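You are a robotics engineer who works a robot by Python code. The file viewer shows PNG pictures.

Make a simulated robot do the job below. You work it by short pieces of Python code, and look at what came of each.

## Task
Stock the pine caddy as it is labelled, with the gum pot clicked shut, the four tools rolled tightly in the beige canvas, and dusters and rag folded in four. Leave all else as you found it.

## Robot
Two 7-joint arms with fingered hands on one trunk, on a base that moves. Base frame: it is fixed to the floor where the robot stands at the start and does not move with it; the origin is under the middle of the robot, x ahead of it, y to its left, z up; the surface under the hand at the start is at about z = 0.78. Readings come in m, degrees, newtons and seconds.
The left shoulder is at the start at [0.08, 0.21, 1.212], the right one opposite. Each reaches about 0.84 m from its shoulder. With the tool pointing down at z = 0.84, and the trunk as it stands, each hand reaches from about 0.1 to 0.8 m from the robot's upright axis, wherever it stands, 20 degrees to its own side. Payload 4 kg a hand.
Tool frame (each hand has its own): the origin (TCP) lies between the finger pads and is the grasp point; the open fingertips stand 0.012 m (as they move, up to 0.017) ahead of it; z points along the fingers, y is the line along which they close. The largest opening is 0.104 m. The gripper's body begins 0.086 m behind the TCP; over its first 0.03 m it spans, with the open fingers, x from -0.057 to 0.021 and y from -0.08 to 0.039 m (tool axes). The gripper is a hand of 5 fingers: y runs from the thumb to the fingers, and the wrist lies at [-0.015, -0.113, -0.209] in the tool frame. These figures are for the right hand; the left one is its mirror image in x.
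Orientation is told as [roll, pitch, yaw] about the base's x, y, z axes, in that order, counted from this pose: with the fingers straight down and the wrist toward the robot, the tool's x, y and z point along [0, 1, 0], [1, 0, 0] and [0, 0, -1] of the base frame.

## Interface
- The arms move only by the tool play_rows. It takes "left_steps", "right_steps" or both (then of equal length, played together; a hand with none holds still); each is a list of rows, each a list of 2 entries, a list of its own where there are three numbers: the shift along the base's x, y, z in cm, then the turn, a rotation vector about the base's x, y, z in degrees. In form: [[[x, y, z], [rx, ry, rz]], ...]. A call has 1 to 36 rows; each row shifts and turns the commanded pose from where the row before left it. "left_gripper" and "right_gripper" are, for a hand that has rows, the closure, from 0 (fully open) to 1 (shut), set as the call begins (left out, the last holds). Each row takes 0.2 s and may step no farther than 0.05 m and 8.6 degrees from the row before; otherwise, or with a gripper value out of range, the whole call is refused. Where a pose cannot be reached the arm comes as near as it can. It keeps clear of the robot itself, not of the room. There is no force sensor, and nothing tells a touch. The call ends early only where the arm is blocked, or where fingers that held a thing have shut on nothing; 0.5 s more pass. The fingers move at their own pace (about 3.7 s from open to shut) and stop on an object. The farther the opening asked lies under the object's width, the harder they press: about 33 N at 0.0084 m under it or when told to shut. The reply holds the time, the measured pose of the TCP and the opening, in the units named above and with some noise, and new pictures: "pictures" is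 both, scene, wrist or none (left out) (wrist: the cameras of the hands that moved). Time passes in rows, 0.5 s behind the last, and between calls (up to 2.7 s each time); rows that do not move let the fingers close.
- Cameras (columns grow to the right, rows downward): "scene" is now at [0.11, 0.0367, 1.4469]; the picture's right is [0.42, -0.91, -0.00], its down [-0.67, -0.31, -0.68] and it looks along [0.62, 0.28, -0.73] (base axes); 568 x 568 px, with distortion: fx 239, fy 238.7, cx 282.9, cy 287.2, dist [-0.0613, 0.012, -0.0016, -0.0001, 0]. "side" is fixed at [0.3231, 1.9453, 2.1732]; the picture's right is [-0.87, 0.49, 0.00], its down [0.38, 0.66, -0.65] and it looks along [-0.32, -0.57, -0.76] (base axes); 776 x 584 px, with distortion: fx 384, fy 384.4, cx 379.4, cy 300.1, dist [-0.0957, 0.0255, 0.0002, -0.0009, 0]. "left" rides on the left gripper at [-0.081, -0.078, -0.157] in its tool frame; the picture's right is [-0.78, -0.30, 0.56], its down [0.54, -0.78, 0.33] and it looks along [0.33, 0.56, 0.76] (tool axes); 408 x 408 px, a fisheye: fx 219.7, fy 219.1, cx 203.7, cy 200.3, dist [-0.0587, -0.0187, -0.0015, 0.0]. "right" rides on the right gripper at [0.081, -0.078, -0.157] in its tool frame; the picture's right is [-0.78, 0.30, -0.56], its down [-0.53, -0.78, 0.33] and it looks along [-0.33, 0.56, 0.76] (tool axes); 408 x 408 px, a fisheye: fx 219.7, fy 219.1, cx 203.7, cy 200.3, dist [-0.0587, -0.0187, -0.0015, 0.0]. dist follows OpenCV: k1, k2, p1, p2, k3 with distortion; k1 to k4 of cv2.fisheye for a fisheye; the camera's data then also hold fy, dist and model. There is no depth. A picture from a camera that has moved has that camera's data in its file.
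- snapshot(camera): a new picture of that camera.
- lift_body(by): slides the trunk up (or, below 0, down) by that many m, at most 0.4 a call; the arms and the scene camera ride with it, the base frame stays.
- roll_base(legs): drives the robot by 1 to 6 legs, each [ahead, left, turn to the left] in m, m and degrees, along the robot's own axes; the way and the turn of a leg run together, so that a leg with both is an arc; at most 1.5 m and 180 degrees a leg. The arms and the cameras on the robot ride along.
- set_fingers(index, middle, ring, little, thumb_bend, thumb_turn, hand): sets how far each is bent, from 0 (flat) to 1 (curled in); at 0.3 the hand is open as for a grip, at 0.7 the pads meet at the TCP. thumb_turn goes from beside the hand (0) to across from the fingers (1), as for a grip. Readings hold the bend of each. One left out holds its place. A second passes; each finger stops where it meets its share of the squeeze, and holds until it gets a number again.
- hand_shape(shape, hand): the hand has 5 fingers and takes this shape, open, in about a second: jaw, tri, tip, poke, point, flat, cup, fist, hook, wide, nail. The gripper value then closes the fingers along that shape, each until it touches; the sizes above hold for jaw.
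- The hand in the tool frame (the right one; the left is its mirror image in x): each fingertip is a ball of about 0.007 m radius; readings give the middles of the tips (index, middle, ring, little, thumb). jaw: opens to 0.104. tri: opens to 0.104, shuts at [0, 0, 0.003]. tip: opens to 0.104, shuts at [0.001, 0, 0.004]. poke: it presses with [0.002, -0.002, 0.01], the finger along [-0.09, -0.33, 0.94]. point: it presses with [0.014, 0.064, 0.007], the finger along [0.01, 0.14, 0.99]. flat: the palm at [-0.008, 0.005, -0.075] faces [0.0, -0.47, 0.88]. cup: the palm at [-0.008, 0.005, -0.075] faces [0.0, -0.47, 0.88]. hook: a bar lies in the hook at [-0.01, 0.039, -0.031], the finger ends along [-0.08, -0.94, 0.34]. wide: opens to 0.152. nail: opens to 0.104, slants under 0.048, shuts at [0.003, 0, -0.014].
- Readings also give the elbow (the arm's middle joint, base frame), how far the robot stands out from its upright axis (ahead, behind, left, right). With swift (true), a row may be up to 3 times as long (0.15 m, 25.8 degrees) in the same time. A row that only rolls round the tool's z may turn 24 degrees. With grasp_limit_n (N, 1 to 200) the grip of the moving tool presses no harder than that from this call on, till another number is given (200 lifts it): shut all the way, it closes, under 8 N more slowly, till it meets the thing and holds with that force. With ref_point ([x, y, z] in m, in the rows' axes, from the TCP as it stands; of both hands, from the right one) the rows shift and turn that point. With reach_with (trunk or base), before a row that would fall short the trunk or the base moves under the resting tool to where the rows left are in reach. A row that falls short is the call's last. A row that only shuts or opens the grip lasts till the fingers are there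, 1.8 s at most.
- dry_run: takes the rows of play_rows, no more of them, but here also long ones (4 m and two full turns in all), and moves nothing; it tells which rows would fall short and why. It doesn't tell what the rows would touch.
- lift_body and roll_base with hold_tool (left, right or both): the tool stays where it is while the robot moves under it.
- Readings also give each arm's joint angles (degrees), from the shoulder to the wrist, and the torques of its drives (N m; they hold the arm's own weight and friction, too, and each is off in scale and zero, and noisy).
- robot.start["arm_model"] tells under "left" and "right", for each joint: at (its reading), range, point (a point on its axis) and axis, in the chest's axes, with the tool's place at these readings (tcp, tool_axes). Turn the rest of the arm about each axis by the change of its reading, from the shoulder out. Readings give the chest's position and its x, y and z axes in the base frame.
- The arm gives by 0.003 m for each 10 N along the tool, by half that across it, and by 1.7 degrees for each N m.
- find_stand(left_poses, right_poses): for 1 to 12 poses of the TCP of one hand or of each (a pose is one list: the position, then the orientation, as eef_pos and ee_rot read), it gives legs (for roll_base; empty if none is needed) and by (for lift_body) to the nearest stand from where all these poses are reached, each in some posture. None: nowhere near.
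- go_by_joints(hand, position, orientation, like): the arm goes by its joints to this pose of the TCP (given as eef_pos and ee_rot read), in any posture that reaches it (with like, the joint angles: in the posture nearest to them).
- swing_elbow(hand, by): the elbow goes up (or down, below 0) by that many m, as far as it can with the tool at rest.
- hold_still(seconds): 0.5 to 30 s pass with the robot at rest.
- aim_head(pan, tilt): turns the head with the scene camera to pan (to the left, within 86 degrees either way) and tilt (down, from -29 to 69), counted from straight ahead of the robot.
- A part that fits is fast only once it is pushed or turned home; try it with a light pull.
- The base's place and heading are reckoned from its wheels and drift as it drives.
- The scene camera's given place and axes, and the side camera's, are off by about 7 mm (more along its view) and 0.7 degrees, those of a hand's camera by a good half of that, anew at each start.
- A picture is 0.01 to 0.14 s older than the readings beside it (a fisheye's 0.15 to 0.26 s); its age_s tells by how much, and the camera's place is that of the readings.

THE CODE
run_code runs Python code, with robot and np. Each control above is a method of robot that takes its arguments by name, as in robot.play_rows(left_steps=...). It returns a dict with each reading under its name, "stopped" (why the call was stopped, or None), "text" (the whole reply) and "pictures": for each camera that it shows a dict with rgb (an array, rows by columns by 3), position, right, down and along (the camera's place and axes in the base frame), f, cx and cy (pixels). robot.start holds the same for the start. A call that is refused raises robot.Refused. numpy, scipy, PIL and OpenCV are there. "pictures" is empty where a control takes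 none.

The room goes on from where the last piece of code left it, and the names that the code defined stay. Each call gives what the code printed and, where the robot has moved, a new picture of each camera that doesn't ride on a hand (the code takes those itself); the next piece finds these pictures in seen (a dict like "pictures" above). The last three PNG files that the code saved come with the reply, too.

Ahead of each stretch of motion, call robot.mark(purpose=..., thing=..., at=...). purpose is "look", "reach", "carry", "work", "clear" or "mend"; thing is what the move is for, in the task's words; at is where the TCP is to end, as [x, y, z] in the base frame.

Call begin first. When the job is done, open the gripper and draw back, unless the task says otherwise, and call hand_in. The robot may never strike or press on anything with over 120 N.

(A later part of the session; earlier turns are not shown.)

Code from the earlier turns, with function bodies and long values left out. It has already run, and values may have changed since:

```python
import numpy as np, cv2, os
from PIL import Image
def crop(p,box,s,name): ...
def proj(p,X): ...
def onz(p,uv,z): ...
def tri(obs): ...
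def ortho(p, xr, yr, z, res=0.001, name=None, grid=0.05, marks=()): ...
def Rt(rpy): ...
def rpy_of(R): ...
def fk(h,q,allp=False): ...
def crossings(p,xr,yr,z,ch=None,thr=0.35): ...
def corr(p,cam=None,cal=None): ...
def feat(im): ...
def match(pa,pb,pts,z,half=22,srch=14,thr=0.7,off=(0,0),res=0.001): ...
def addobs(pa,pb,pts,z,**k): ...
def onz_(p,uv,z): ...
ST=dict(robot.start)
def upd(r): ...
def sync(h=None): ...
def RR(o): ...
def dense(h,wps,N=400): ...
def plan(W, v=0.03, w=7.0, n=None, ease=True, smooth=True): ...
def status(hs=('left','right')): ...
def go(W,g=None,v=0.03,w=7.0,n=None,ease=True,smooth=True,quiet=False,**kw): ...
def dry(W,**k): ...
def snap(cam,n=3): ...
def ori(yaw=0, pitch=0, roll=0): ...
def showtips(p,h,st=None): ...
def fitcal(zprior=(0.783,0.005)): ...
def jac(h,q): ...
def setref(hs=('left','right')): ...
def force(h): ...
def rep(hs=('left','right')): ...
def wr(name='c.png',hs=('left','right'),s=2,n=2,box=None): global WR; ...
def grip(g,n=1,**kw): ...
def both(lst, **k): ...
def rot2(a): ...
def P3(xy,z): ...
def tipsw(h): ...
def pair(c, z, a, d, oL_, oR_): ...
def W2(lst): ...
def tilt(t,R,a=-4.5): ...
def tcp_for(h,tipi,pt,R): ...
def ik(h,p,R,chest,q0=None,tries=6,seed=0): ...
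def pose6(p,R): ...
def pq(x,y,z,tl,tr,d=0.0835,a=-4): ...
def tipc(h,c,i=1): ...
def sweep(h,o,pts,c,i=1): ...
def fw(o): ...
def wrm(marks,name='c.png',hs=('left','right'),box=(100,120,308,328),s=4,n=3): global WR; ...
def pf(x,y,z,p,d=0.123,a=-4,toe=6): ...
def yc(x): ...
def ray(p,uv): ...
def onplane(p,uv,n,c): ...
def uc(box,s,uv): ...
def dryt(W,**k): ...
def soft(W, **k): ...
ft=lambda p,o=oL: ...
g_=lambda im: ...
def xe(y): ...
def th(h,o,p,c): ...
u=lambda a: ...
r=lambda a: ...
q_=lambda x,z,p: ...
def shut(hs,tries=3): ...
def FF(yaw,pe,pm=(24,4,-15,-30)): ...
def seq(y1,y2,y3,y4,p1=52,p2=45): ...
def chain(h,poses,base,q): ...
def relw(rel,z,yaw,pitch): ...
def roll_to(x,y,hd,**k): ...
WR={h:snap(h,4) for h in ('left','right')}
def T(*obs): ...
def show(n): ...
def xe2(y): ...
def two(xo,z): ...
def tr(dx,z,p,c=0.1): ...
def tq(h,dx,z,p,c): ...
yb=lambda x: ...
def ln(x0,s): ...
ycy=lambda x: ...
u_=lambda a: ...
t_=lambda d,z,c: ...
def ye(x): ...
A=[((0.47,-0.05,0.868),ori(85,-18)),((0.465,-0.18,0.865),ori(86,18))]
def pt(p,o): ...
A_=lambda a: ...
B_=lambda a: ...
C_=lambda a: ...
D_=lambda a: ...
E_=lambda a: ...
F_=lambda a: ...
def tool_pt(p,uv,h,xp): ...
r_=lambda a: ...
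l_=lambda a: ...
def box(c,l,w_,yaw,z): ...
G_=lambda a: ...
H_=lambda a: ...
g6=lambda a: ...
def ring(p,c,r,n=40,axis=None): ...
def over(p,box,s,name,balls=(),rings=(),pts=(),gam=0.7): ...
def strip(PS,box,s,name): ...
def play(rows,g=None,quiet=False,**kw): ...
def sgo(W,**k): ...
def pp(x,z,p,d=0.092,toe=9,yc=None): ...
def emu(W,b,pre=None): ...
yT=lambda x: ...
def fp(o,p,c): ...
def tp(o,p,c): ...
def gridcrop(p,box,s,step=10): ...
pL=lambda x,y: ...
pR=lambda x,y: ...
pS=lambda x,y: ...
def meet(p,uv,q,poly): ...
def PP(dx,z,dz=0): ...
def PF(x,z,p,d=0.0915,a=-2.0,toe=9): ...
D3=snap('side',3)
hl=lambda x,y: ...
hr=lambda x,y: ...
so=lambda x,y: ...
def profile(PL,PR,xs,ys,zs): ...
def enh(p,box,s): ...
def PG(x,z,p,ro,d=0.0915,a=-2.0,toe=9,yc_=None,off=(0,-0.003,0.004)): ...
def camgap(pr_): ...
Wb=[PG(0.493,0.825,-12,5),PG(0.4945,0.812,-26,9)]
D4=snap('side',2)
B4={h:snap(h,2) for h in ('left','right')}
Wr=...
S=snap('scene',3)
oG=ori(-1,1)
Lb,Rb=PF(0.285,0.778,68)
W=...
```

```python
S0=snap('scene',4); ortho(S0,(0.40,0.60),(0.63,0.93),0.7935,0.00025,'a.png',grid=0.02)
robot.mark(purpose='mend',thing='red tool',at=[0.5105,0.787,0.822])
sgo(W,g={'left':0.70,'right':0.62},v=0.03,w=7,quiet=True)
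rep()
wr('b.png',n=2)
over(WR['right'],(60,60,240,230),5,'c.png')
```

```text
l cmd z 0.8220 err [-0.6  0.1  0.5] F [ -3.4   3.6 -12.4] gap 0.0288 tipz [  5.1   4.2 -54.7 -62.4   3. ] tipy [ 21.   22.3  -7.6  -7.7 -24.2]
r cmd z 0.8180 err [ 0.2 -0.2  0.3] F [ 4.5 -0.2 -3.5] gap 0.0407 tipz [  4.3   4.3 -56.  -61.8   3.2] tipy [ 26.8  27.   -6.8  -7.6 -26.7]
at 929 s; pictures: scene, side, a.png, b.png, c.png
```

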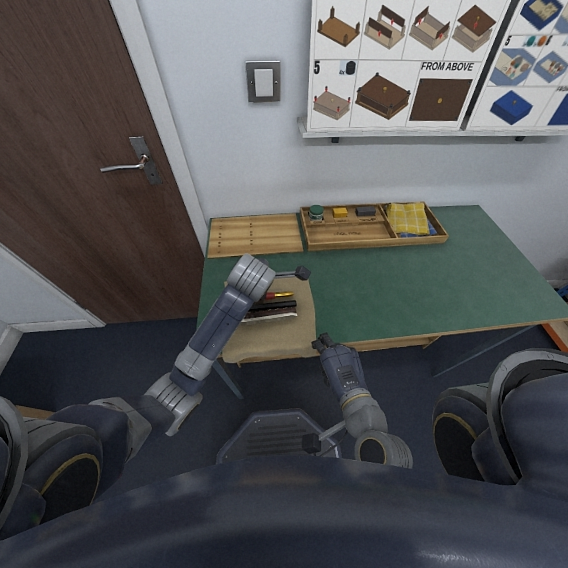

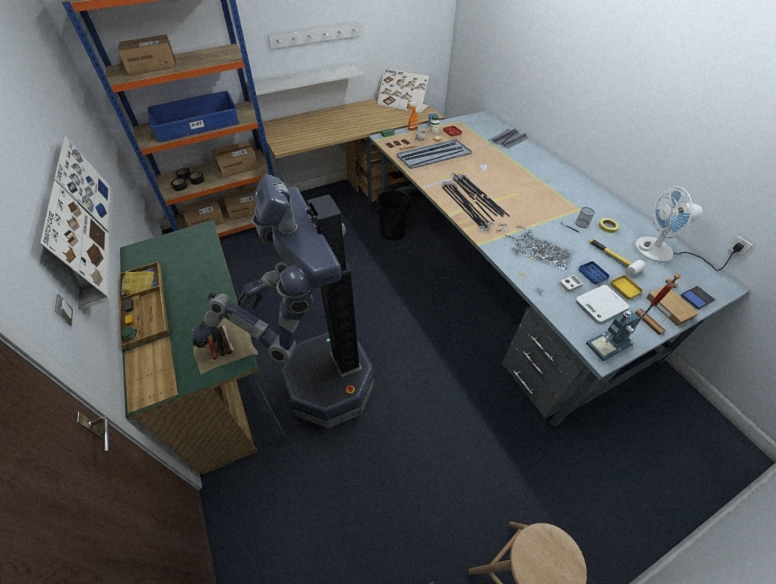

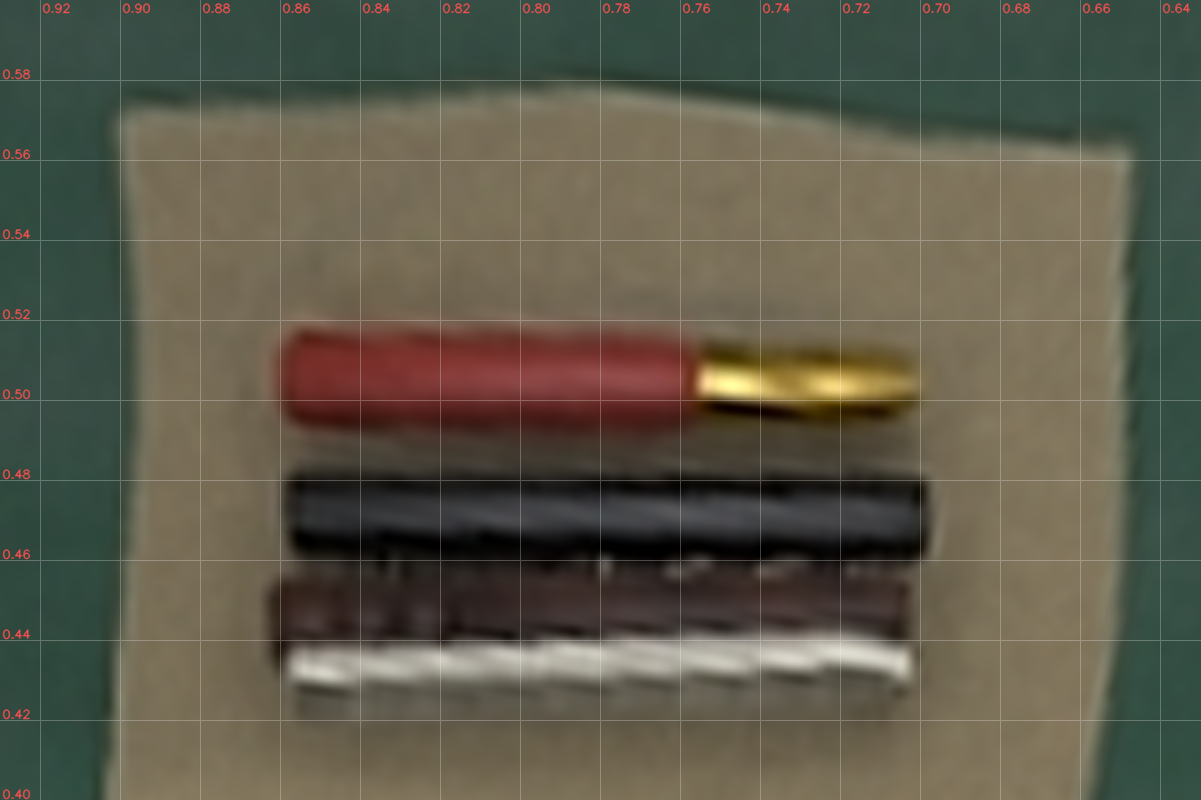

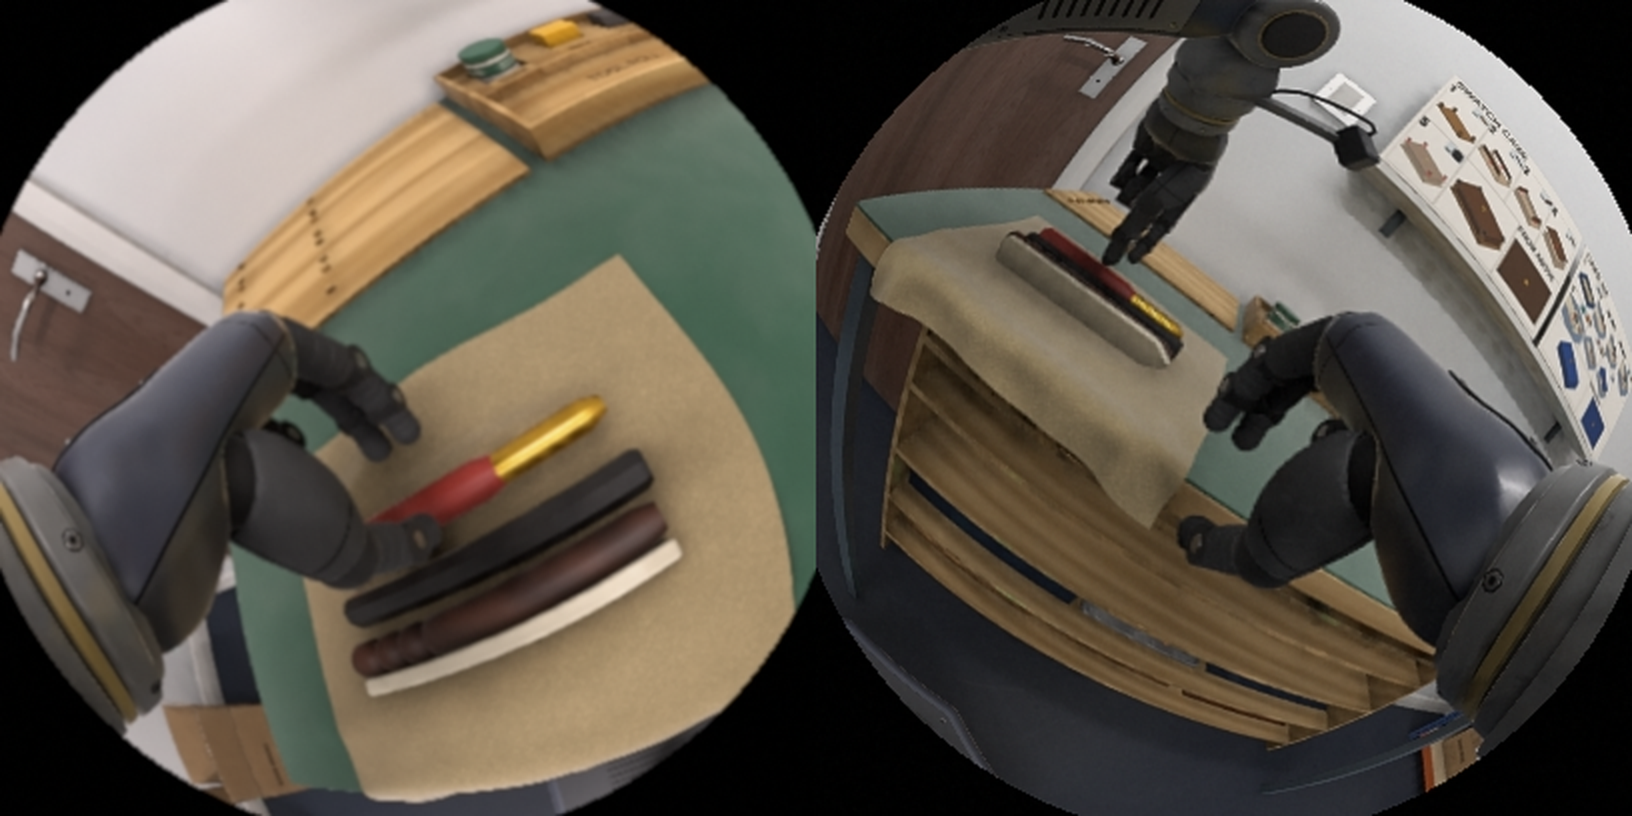

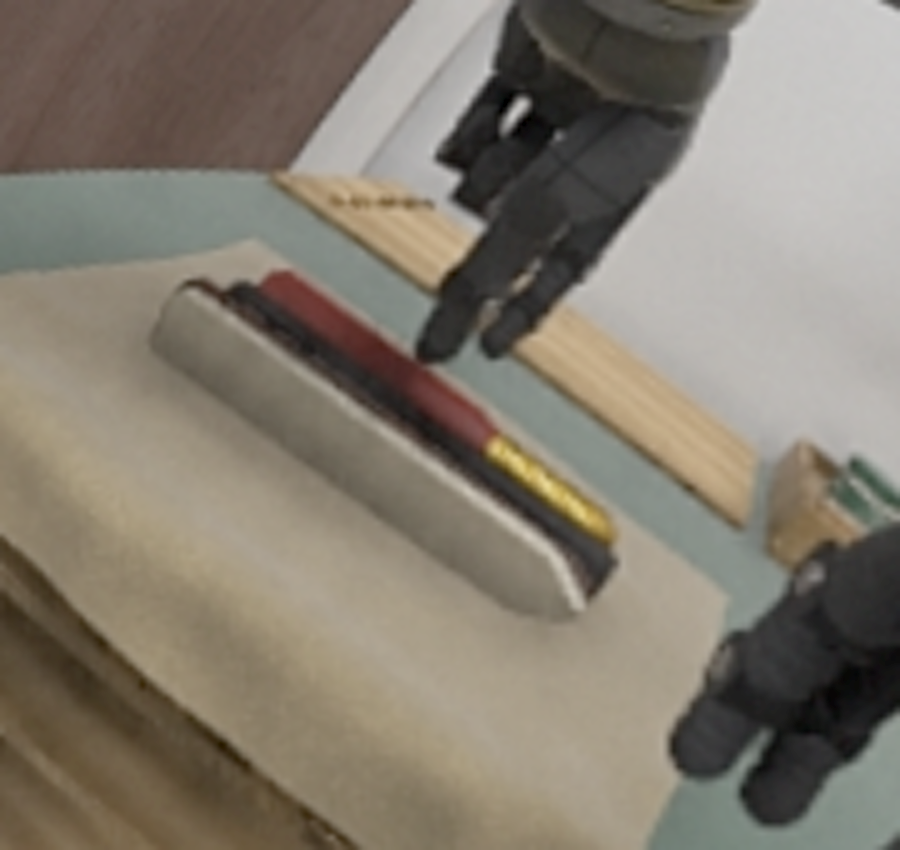

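```python
PLc=snap('left',3)
ortho(PLc,(0.41,0.54),(0.68,0.88),0.793,0.00018,'a.png',grid=0.01)
print(np.round(tipsw('left')[[0,1,4]],4))
```

```text
[[0.5309 0.7789 0.8178]
 [0.5324 0.7964 0.8187]
 [0.4858 0.7886 0.819 ]]
at 929 s; pictures: a.png
```

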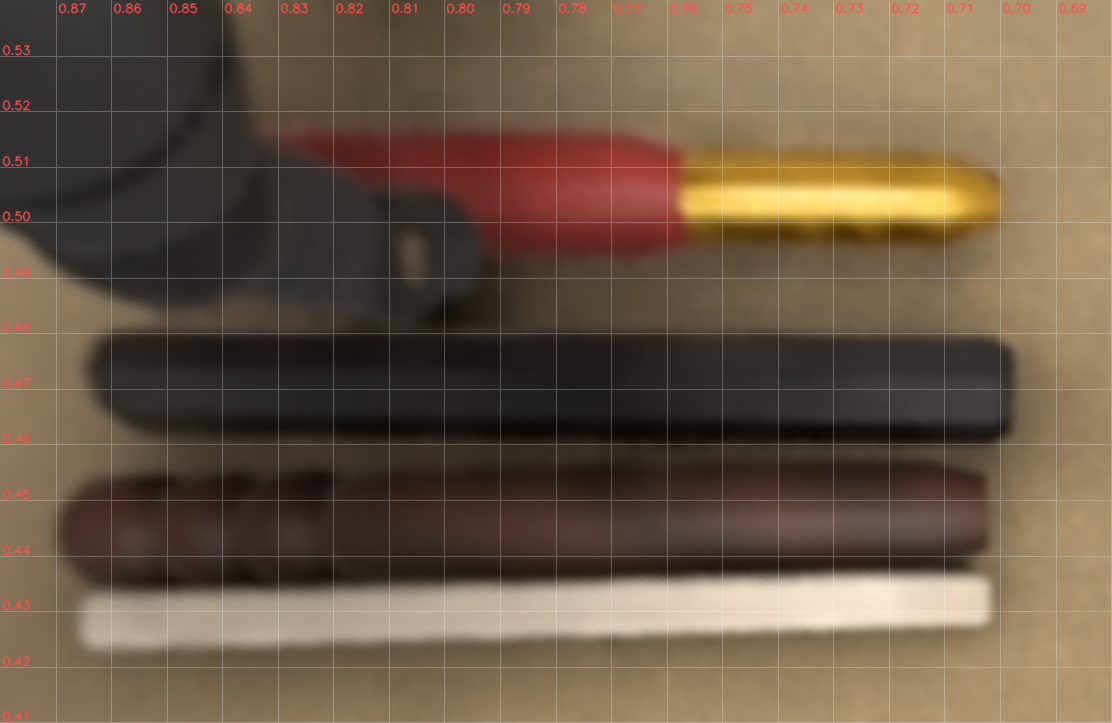

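```python
oG=ori(-0.7,1)
setref(('left',))
go({'left':[((0.512,0.786,0.808),oG),((0.5115,0.786,0.7965),oG)]},v=0.008,quiet=True)
rep(('left',))
go({'left':[((0.5052,0.786,0.7962),oG)]},n=3,ease=False,quiet=True)
rep(('left',))
PLc=snap('left',2)
ortho(PLc,(0.41,0.54),(0.68,0.88),0.793,0.00018,'a.png',grid=0.01)
print(np.round(tipsw('left')[[0,1,4]],4))
```

```text
l cmd z 0.7965 err [-0.7  0.1  0.3] F [-0.8  0.1  1. ] gap 0.0288 tipz [  5.1   4.2 -54.7 -62.4   3. ] tipy [ 21.   22.3  -7.6  -7.7 -24.2]
l cmd z 0.7962 err [-0.1 -0.3  0.1] F [0.5 0.1 1. ] gap 0.0292 tipz [  5.1   4.2 -54.7 -62.4   2.1] tipy [ 21.   22.3  -7.6  -7.7 -23. ]
[[0.5261 0.7775 0.7916]
 [0.5276 0.795  0.7925]
 [0.4821 0.7861 0.7938]]
at 932 s; pictures: scene, side, a.png
```

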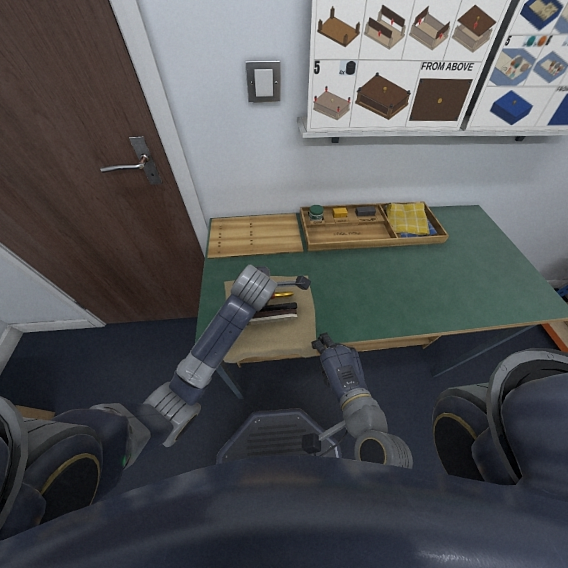

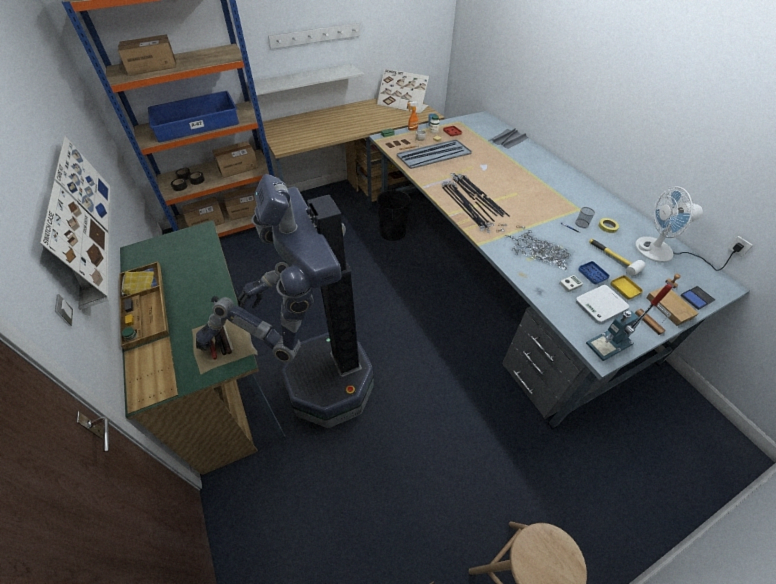

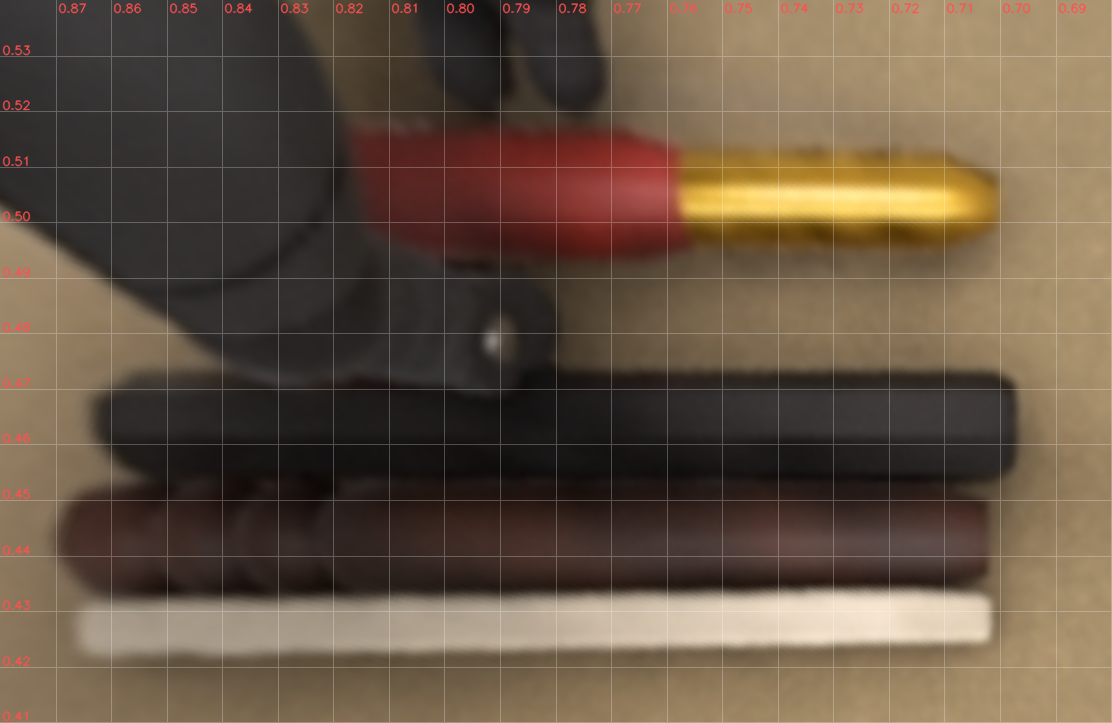

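```python
for i in range(2):
    grip({'left':1.0},grasp_limit_n=8); rep(('left',))
    if ST['left_finger_gap']<0.0215: break
print(ST['left_fingertips'])
go({'left':[((0.505,0.786,0.812),oG),((0.492,0.786,0.827),oG),((0.468,0.787,0.829),ori(0,1)),((0.4552,0.787,0.8225),ori(0.3,1))]},v=0.012,quiet=True)
rep(('left',))
wr('b.png',n=2)
over(WR['right'],(60,60,240,230),5,'c.png')
ortho(WR['left'],(0.41,0.54),(0.68,0.88),0.8195,0.00018,'a.png',grid=0.01)
```

```text
l cmd z 0.7962 err [-0.5  0.4  0.4] F [-0.2 -0.1  0.9] gap 0.0151 tipz [  3.7   2.5 -61.1 -66.7   3.1] tipy [ 13.5  13.9  -8.   -7.6 -16.6]
[[-0.0092, 0.0135, 0.0037], [0.0086, 0.0139, 0.0025], [0.0254, -0.008, -0.0611], [0.0357, -0.0076, -0.0667], [0.0002, -0.0166, 0.0031]]
l cmd z 0.8225 err [-0.3  0.1  0.3] F [ 0.  -0.1  1.8] gap 0.0151 tipz [  3.7   2.5 -65.  -69.7   3.1] tipy [ 13.5  13.9  -5.1  -6.2 -16.6]
at 935 s; pictures: scene, side, b.png, c.png, a.png
```

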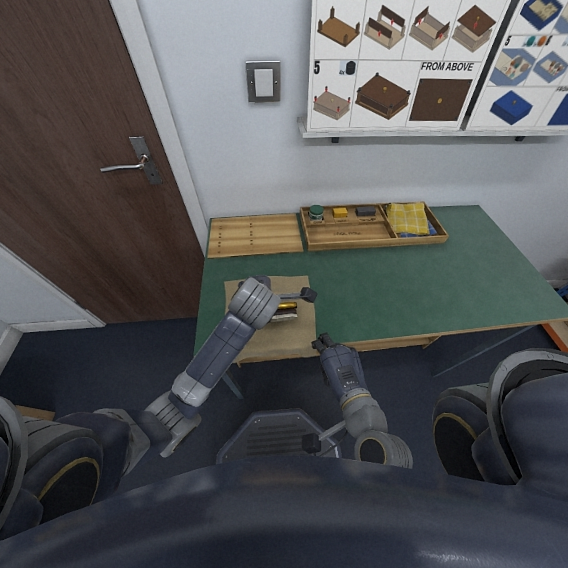

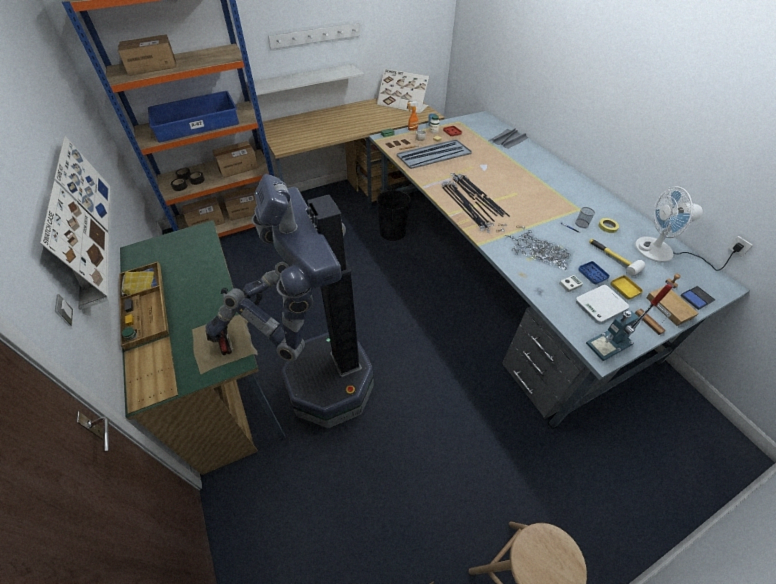

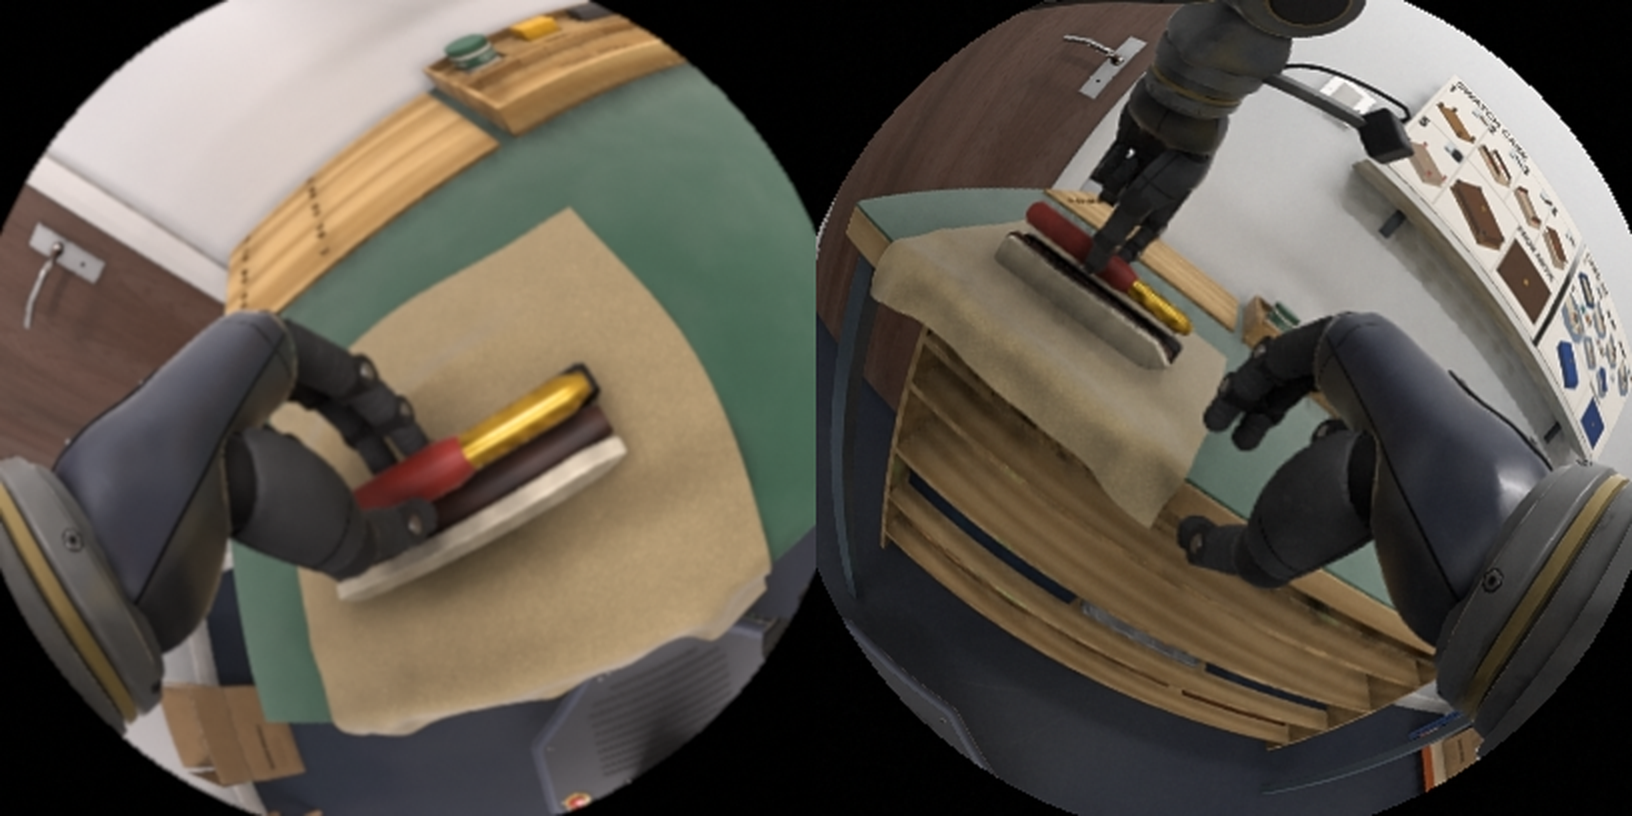

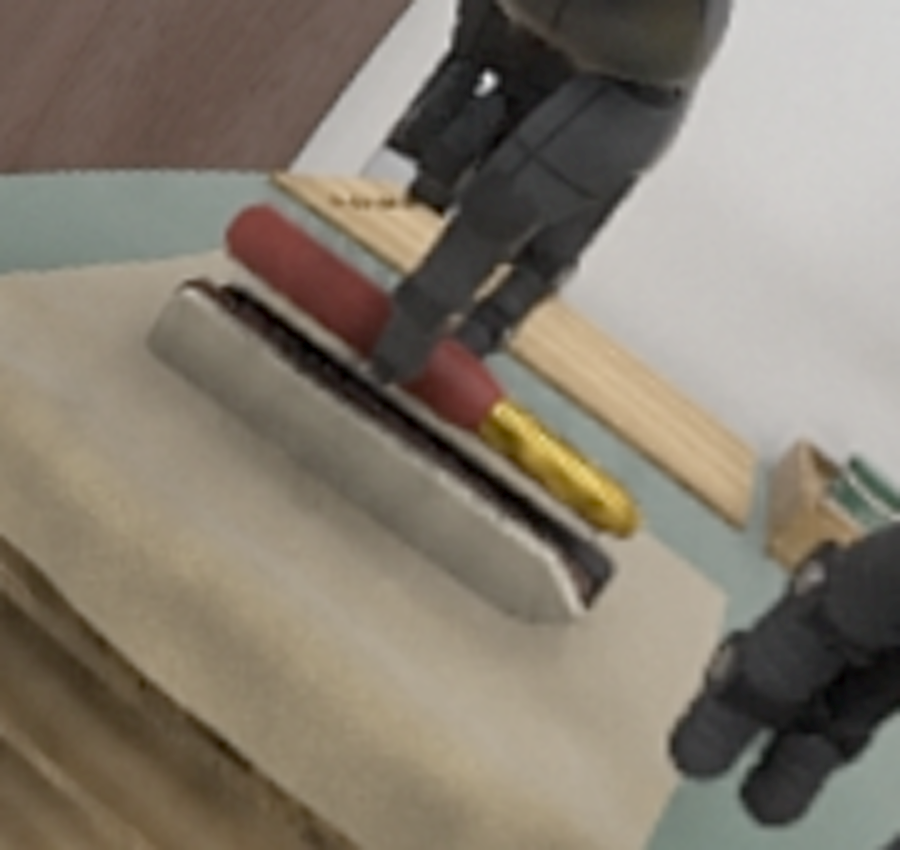

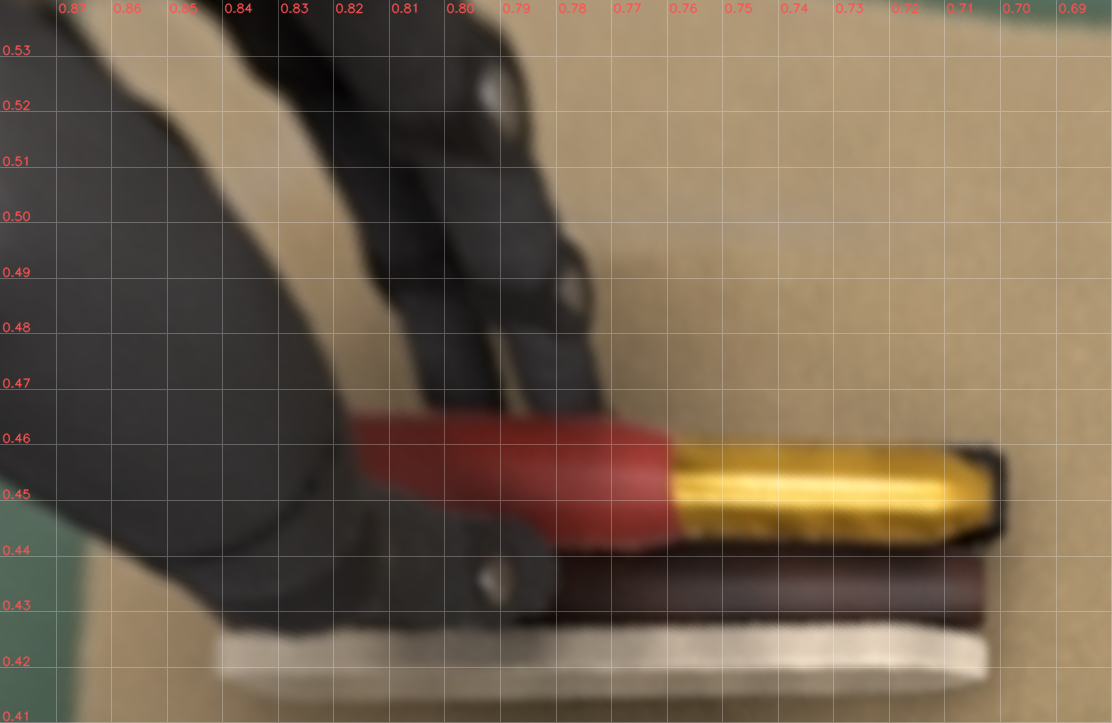

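```python
oH=ori(2.4,1)
robot.mark(purpose='mend',thing='red tool',at=[0.458,0.787,0.8145])
go({'left':[((0.458,0.787,0.819),oH),((0.4582,0.787,0.8143),oH)]},v=0.003,quiet=True)
rep(('left',))
P0=snap('right',1); Q0=snap('left',1)
try: grip({'left':0.765},n=2)
except RuntimeError: pass
rep(('left',))
P1=snap('right',1); Q1=snap('left',1)
strip([P0,P1],(80,80,210,200),5,'c.png')
strip([Q0,Q1],(150,160,330,320),4,'b.png')
```

```text
l cmd z 0.8143 err [-0.7  0.   0.6] F [-1.2 -0.1  2.7] gap 0.0151 tipz [  3.7   2.5 -65.  -69.7   3.1] tipy [ 13.5  13.9  -5.1  -6.2 -16.6]
l cmd z 0.8143 err [-0.7 -0.1  0.7] F [-0.8 -0.2  2.8] gap 0.023 tipz [  4.    3.8 -58.5 -63.8   2.8] tipy [ 20.4  19.2  -7.1  -7.9 -20.6]
at 938 s; pictures: scene, side, c.png, b.png
```

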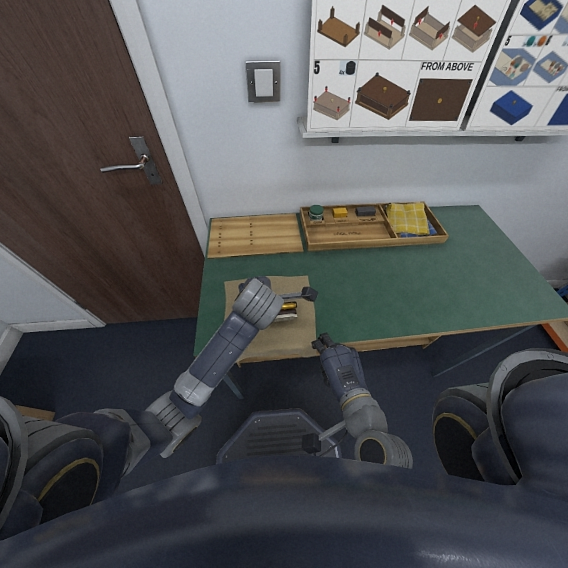

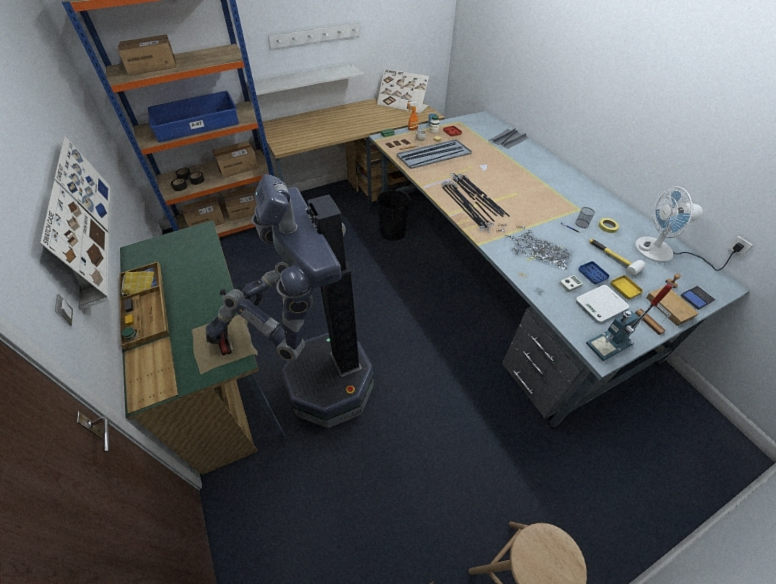

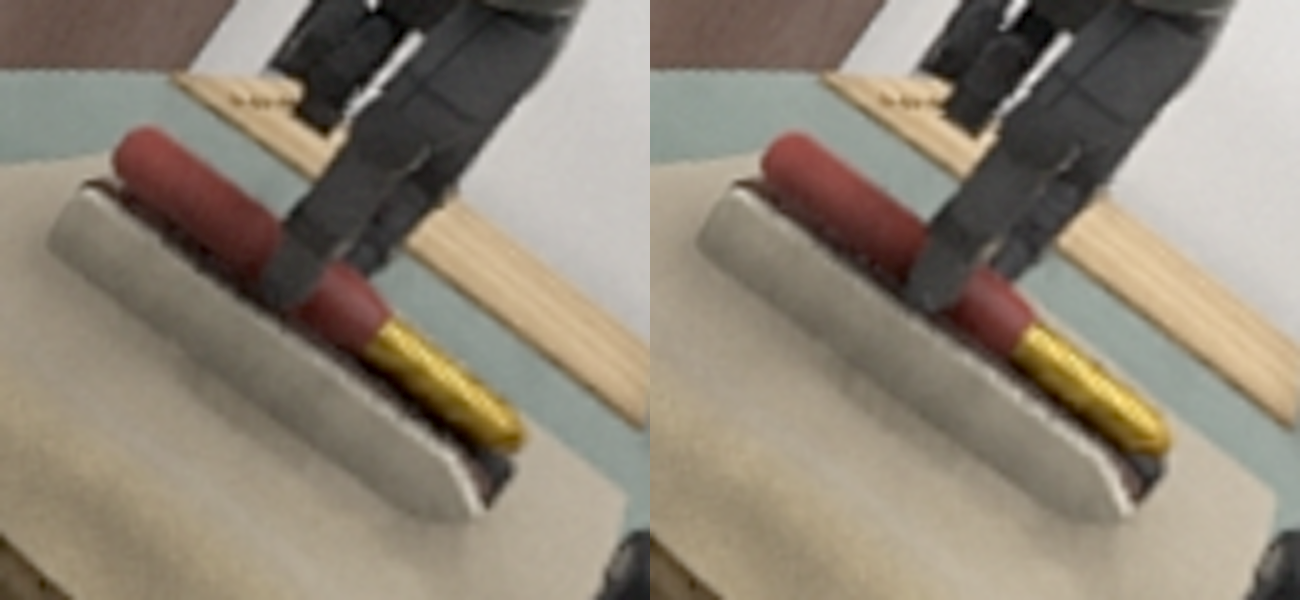

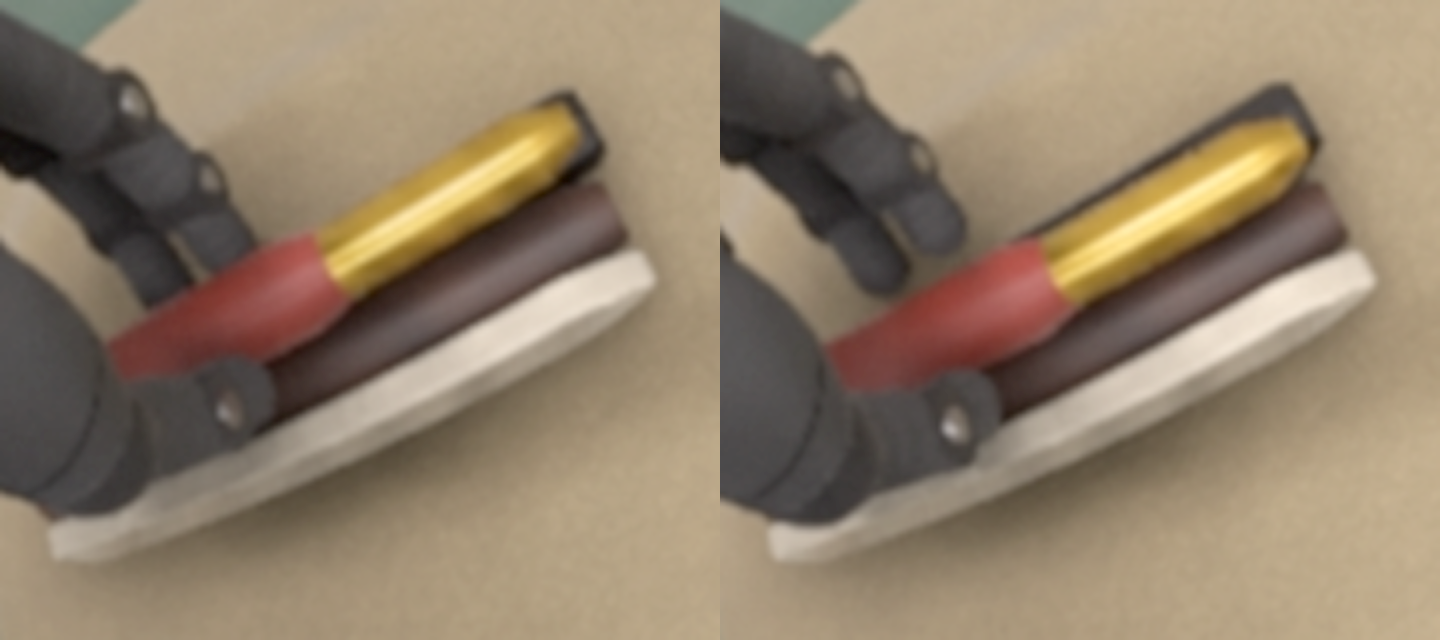

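```python
def OL(p,ro=4,toe=7,a=-1.5): return ori(a-toe,p,-ro)
def OR_(p,ro=4,toe=7,a=-1.5): return ori(a+toe,p,ro)
yL,yR=0.860,0.690
W={'left':[((0.4582,0.787,0.838),oH),((0.48,0.82,0.856),ori(-3,1,-2)),((0.535,0.857,0.845),OL(1)),((0.5555,yL,0.812),OL(1))],
   'right':[((0.32,0.668,0.84),ori(5.8,28)),((0.42,0.672,0.865),ori(5.8,16,2)),((0.52,0.686,0.848),OR_(3)),((0.5485,yR,0.812),OR_(1))]}
print([camgap((l,r_0)) for l,r_0 in zip(W['left'],W['right'])]); print(dryt(W))
robot.mark(purpose='reach',thing='beige canvas',at=[0.5555,yL,0.79])
sgo(W,g={'left':0.765,'right':0.765},v=0.03,w=7,quiet=True)
rep()
wr('b.png',n=2)
A=ortho(WR['left'],(0.40,0.62),(0.62,0.93),0.7825,0.0004,grid=0.02); B=ortho(WR['right'],(0.40,0.62),(0.62,0.93),0.7825,0.0004,grid=0.02)
Image.fromarray(np.hstack([A,B])).save('a.png')
for h in ('left','right'): print(np.round(tipsw(h)[[0,1,4]],4))
```

```text
[np.float64(0.2195), np.float64(0.1038), np.float64(0.0554), np.float64(0.0512)]
right hand would fall short: row 3, 4, 5, 6 (row 3: joint 5 at its end (1 is at the shoulder); short by 0.018 m and 2.0 degrees; another posture of the arm reaches the last pose; with reach_with the robot looks for a place from which the rows are in reach)
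Traceback (most recent call last):
  File "code336", line 8, in <module>
    sgo(W,g={'left':0.765,'right':0.765},v=0.03,w=7,quiet=True)
    ~~~^^^^^^^^^^^^^^^^^^^^^^^^^^^^^^^^^^^^^^^^^^^^^^^^^^^^^^^^
  File "code288", line 20, in sgo
    if not d.startswith('every'): raise ValueError('dry run: '+d)
                                  ^^^^^^^^^^^^^^^^^^^^^^^^^^^^^^^
ValueError: dry run: right hand would fall short: row 3, 4, 5, 6 (row 3: joint 5 at its end (1 is at the shoulder); short by 0.018 m and 2.0 degrees; another posture of the arm reaches the last pose; with reach_with the robot looks for a place from which the rows are in reach)
at 938 s; pictures: scene, side
```

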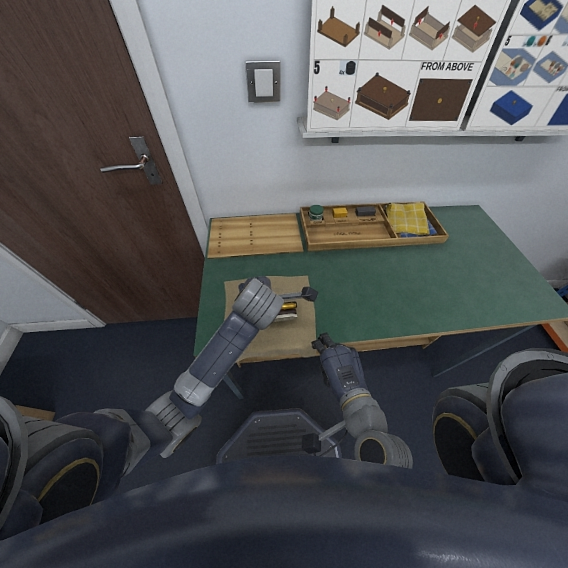

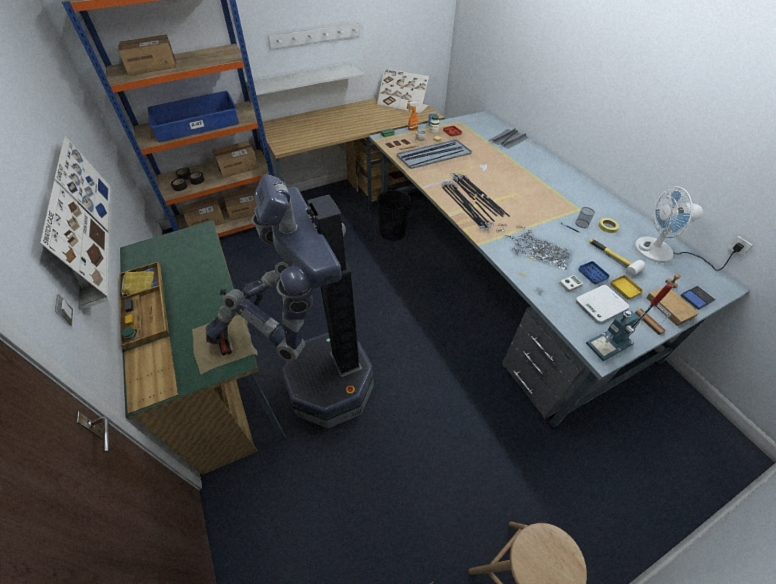

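```python
status()
cands={}
Lw=[((0.4582,0.787,0.838),oH),((0.48,0.82,0.856),ori(-3,1,-2)),((0.535,0.857,0.845),OL(1)),((0.5555,yL,0.812),OL(1))]
cands['a']=[((0.34,0.68,0.835),ori(5.8,40)),((0.425,0.69,0.872),ori(5.8,24)),((0.50,0.69,0.855),OR_(6,2)),((0.5485,yR,0.812),OR_(1))]
cands['b']=[((0.35,0.675,0.84),ori(5.8,36)),((0.44,0.68,0.865),ori(5.8,26)),((0.52,0.688,0.85),OR_(8,2)),((0.5485,yR,0.812),OR_(1))]
cands['c']=[((0.35,0.66,0.84),ori(5.8,32)),((0.44,0.665,0.865),ori(5.8,24)),((0.52,0.68,0.85),OR_(8,2)),((0.5485,yR,0.812),OR_(1))]
cands['d']=[((0.35,0.675,0.84),ori(5.8,32,4)),((0.44,0.68,0.865),ori(5.8,24,6)),((0.52,0.688,0.85),OR_(8,4)),((0.5485,yR,0.812),OR_(1))]
for k,Rw in cands.items():
    W={'left':Lw,'right':Rw}; print(k,[camgap((l,r_0)) for l,r_0 in zip(Lw,Rw)],dryt(W)[:200])
```

```text
left pos [0.4575, 0.7869, 0.815] rot [0.1, -1.0, 2.4] gap 0.023 err mm [-0.7 -0.1  0.7] q [-12.0, 18.0, -33.4, 107.4, -19.4, -97.3, 45.0] tq [-0.14, 7.28, 0.92, 5.15, -0.51, 0.64, -0.01]
right pos [0.3002, 0.6678, 0.8184] rot [-0.1, -32.2, 6.0] gap 0.0407 err mm [ 0.2 -0.2  0.4] q [-0.8, -66.6, -14.0, 132.1, 34.0, 3.5, -46.9] tq [-0.33, -5.56, -0.74, 6.32, -0.08, 0.86, -0.05]
a [np.float64(0.2307), np.float64(0.1174), np.float64(0.0634), np.float64(0.0512)] right hand would fall short: row 4, 5, 6, 7 (row 4: joint 5 at its end (1 is at the shoulder); short by 0.017 m and 4.0 degrees; another posture of the arm reaches the last pose; with reach_with the r
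b [np.float64(0.2101), np.float64(0.1103), np.float64(0.0563), np.float64(0.0512)] right hand would fall short: row 4, 5, 6, 7 (row 4: joint 5 at its end (1 is at the shoulder); short by 0.01 m and 2.0 degrees; another posture of the arm reaches the last pose; with reach_with the ro
c [np.float64(0.1989), np.float64(0.1063), np.float64(0.0631), np.float64(0.0512)] right hand would fall short: row 4, 5, 6, 7 (row 4: joint 5 at its end (1 is at the shoulder); short by 0.021 m and 3.0 degrees; another posture of the arm reaches the last pose; with reach_with the r
d [np.float64(0.1996), np.float64(0.1057), np.float64(0.0607), np.float64(0.0512)] right hand would fall short: row 4, 5, 6, 7 (row 4: joint 1, 5 at its end (1 is at the shoulder); short by 0.027 m and 4.0 degrees; another posture of the arm reaches the last pose; with reach_with th
at 938 s; pictures: scene, side
```

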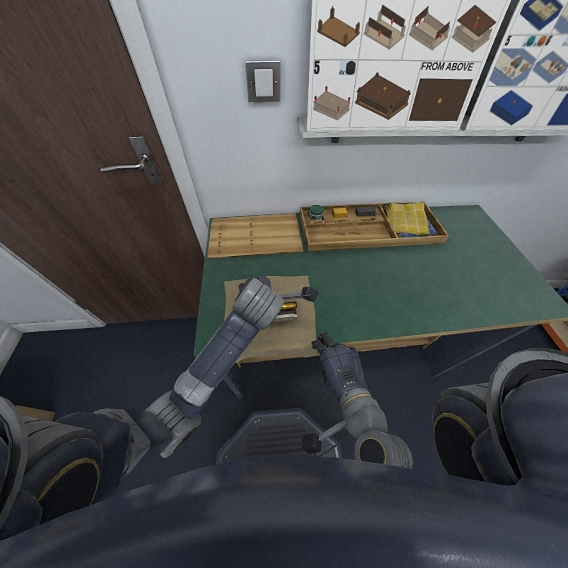

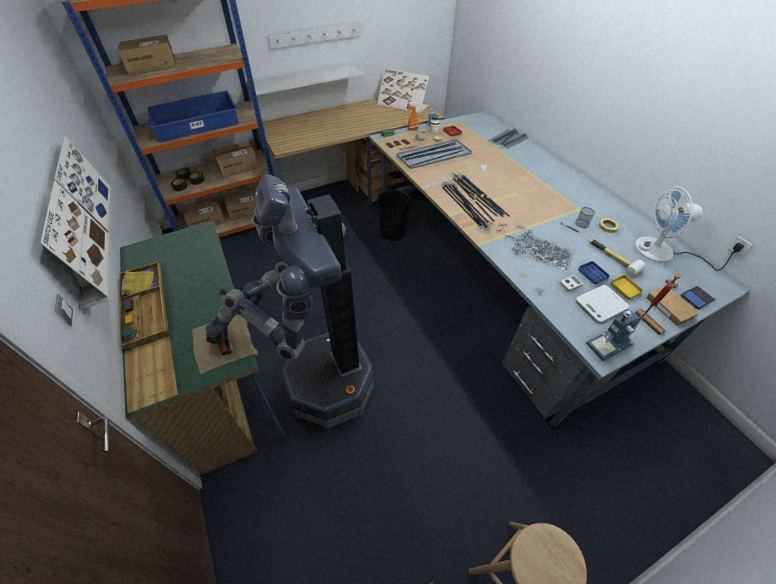

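```python
print([ (j['range']) for j in robot.start['arm_model']['right']['joints']] if 'joints' in robot.start['arm_model']['right'] else robot.start['arm_model']['right'].keys())
res=[]
for yaw,ro,y0 in [(5.8,-5,0.675),(12,0,0.675),(0,0,0.675),(5.8,0,0.70),(5.8,-8,0.69),(14,-4,0.68),(-3,-4,0.68)]:
    Rw=[((0.325,y0,0.832),ori(yaw,30,ro)),((0.42,0.5*(y0+0.685),0.865),ori(0.5*(yaw+5.8),20,ro/2)),((0.52,0.688,0.85),OR_(6,2)),((0.5485,yR,0.812),OR_(1))]
    W={'left':Lw,'right':Rw}; d=dryt(W); print(yaw,ro,y0,[camgap((l,r_0)) for l,r_0 in zip(Lw,Rw)],d[:120])
    if d.startswith('every'): res.append(Rw)
```

```text
dict_keys(['at', 'range', 'point', 'axis', 'slides', 'tcp', 'tool_axes'])
5.8 -5 0.675 [np.float64(0.2249), np.float64(0.1141), np.float64(0.0528), np.float64(0.0512)] right hand would fall short: row 4, 5, 6, 7 (row 4: joint 5 at its end (1 is at the shoulder); short by 0.016 m and 2.0 
12 0 0.675 [np.float64(0.2261), np.float64(0.1172), np.float64(0.0528), np.float64(0.0512)] right hand would fall short: row 4, 5, 6, 7 (row 4: joint 5 at its end (1 is at the shoulder); short by 0.042 m and 6.0 
0 0 0.675 [np.float64(0.2187), np.float64(0.1102), np.float64(0.0528), np.float64(0.0512)] right hand would fall short: row 4, 5, 6, 7 (row 4: joint 5 at its end (1 is at the shoulder); short by 0.01 m and 1.0 d
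5.8 0 0.7 [np.float64(0.2281), np.float64(0.1141), np.float64(0.0528), np.float64(0.0512)] right hand would fall short: row 5, 6, 7 (row 5: joint 5, 7 at its end (1 is at the shoulder); short by 0.046 m and 6.0 
5.8 -8 0.69 [np.float64(0.2311), np.float64(0.1155), np.float64(0.0528), np.float64(0.0512)] right hand would fall short: row 5, 6, 7 (row 5: joint 5, 7 at its end (1 is at the shoulder); short by 0.023 m and 4.0 
14 -4 0.68 [np.float64(0.2301), np.float64(0.1186), np.float64(0.0528), np.float64(0.0512)] right hand would fall short: row 4, 5, 6, 7 (row 4: joint 5 at its end (1 is at the shoulder); short by 0.037 m and 5.0 
-3 -4 0.68 [np.float64(0.2199), np.float64(0.1094), np.float64(0.0528), np.float64(0.0512)] right hand would fall short: row 6, 7, 8 (row 6: joint 5, 7 at its end (1 is at the shoulder); short by 0.022 m and 3.0
at 938 s; pictures: scene, side
```

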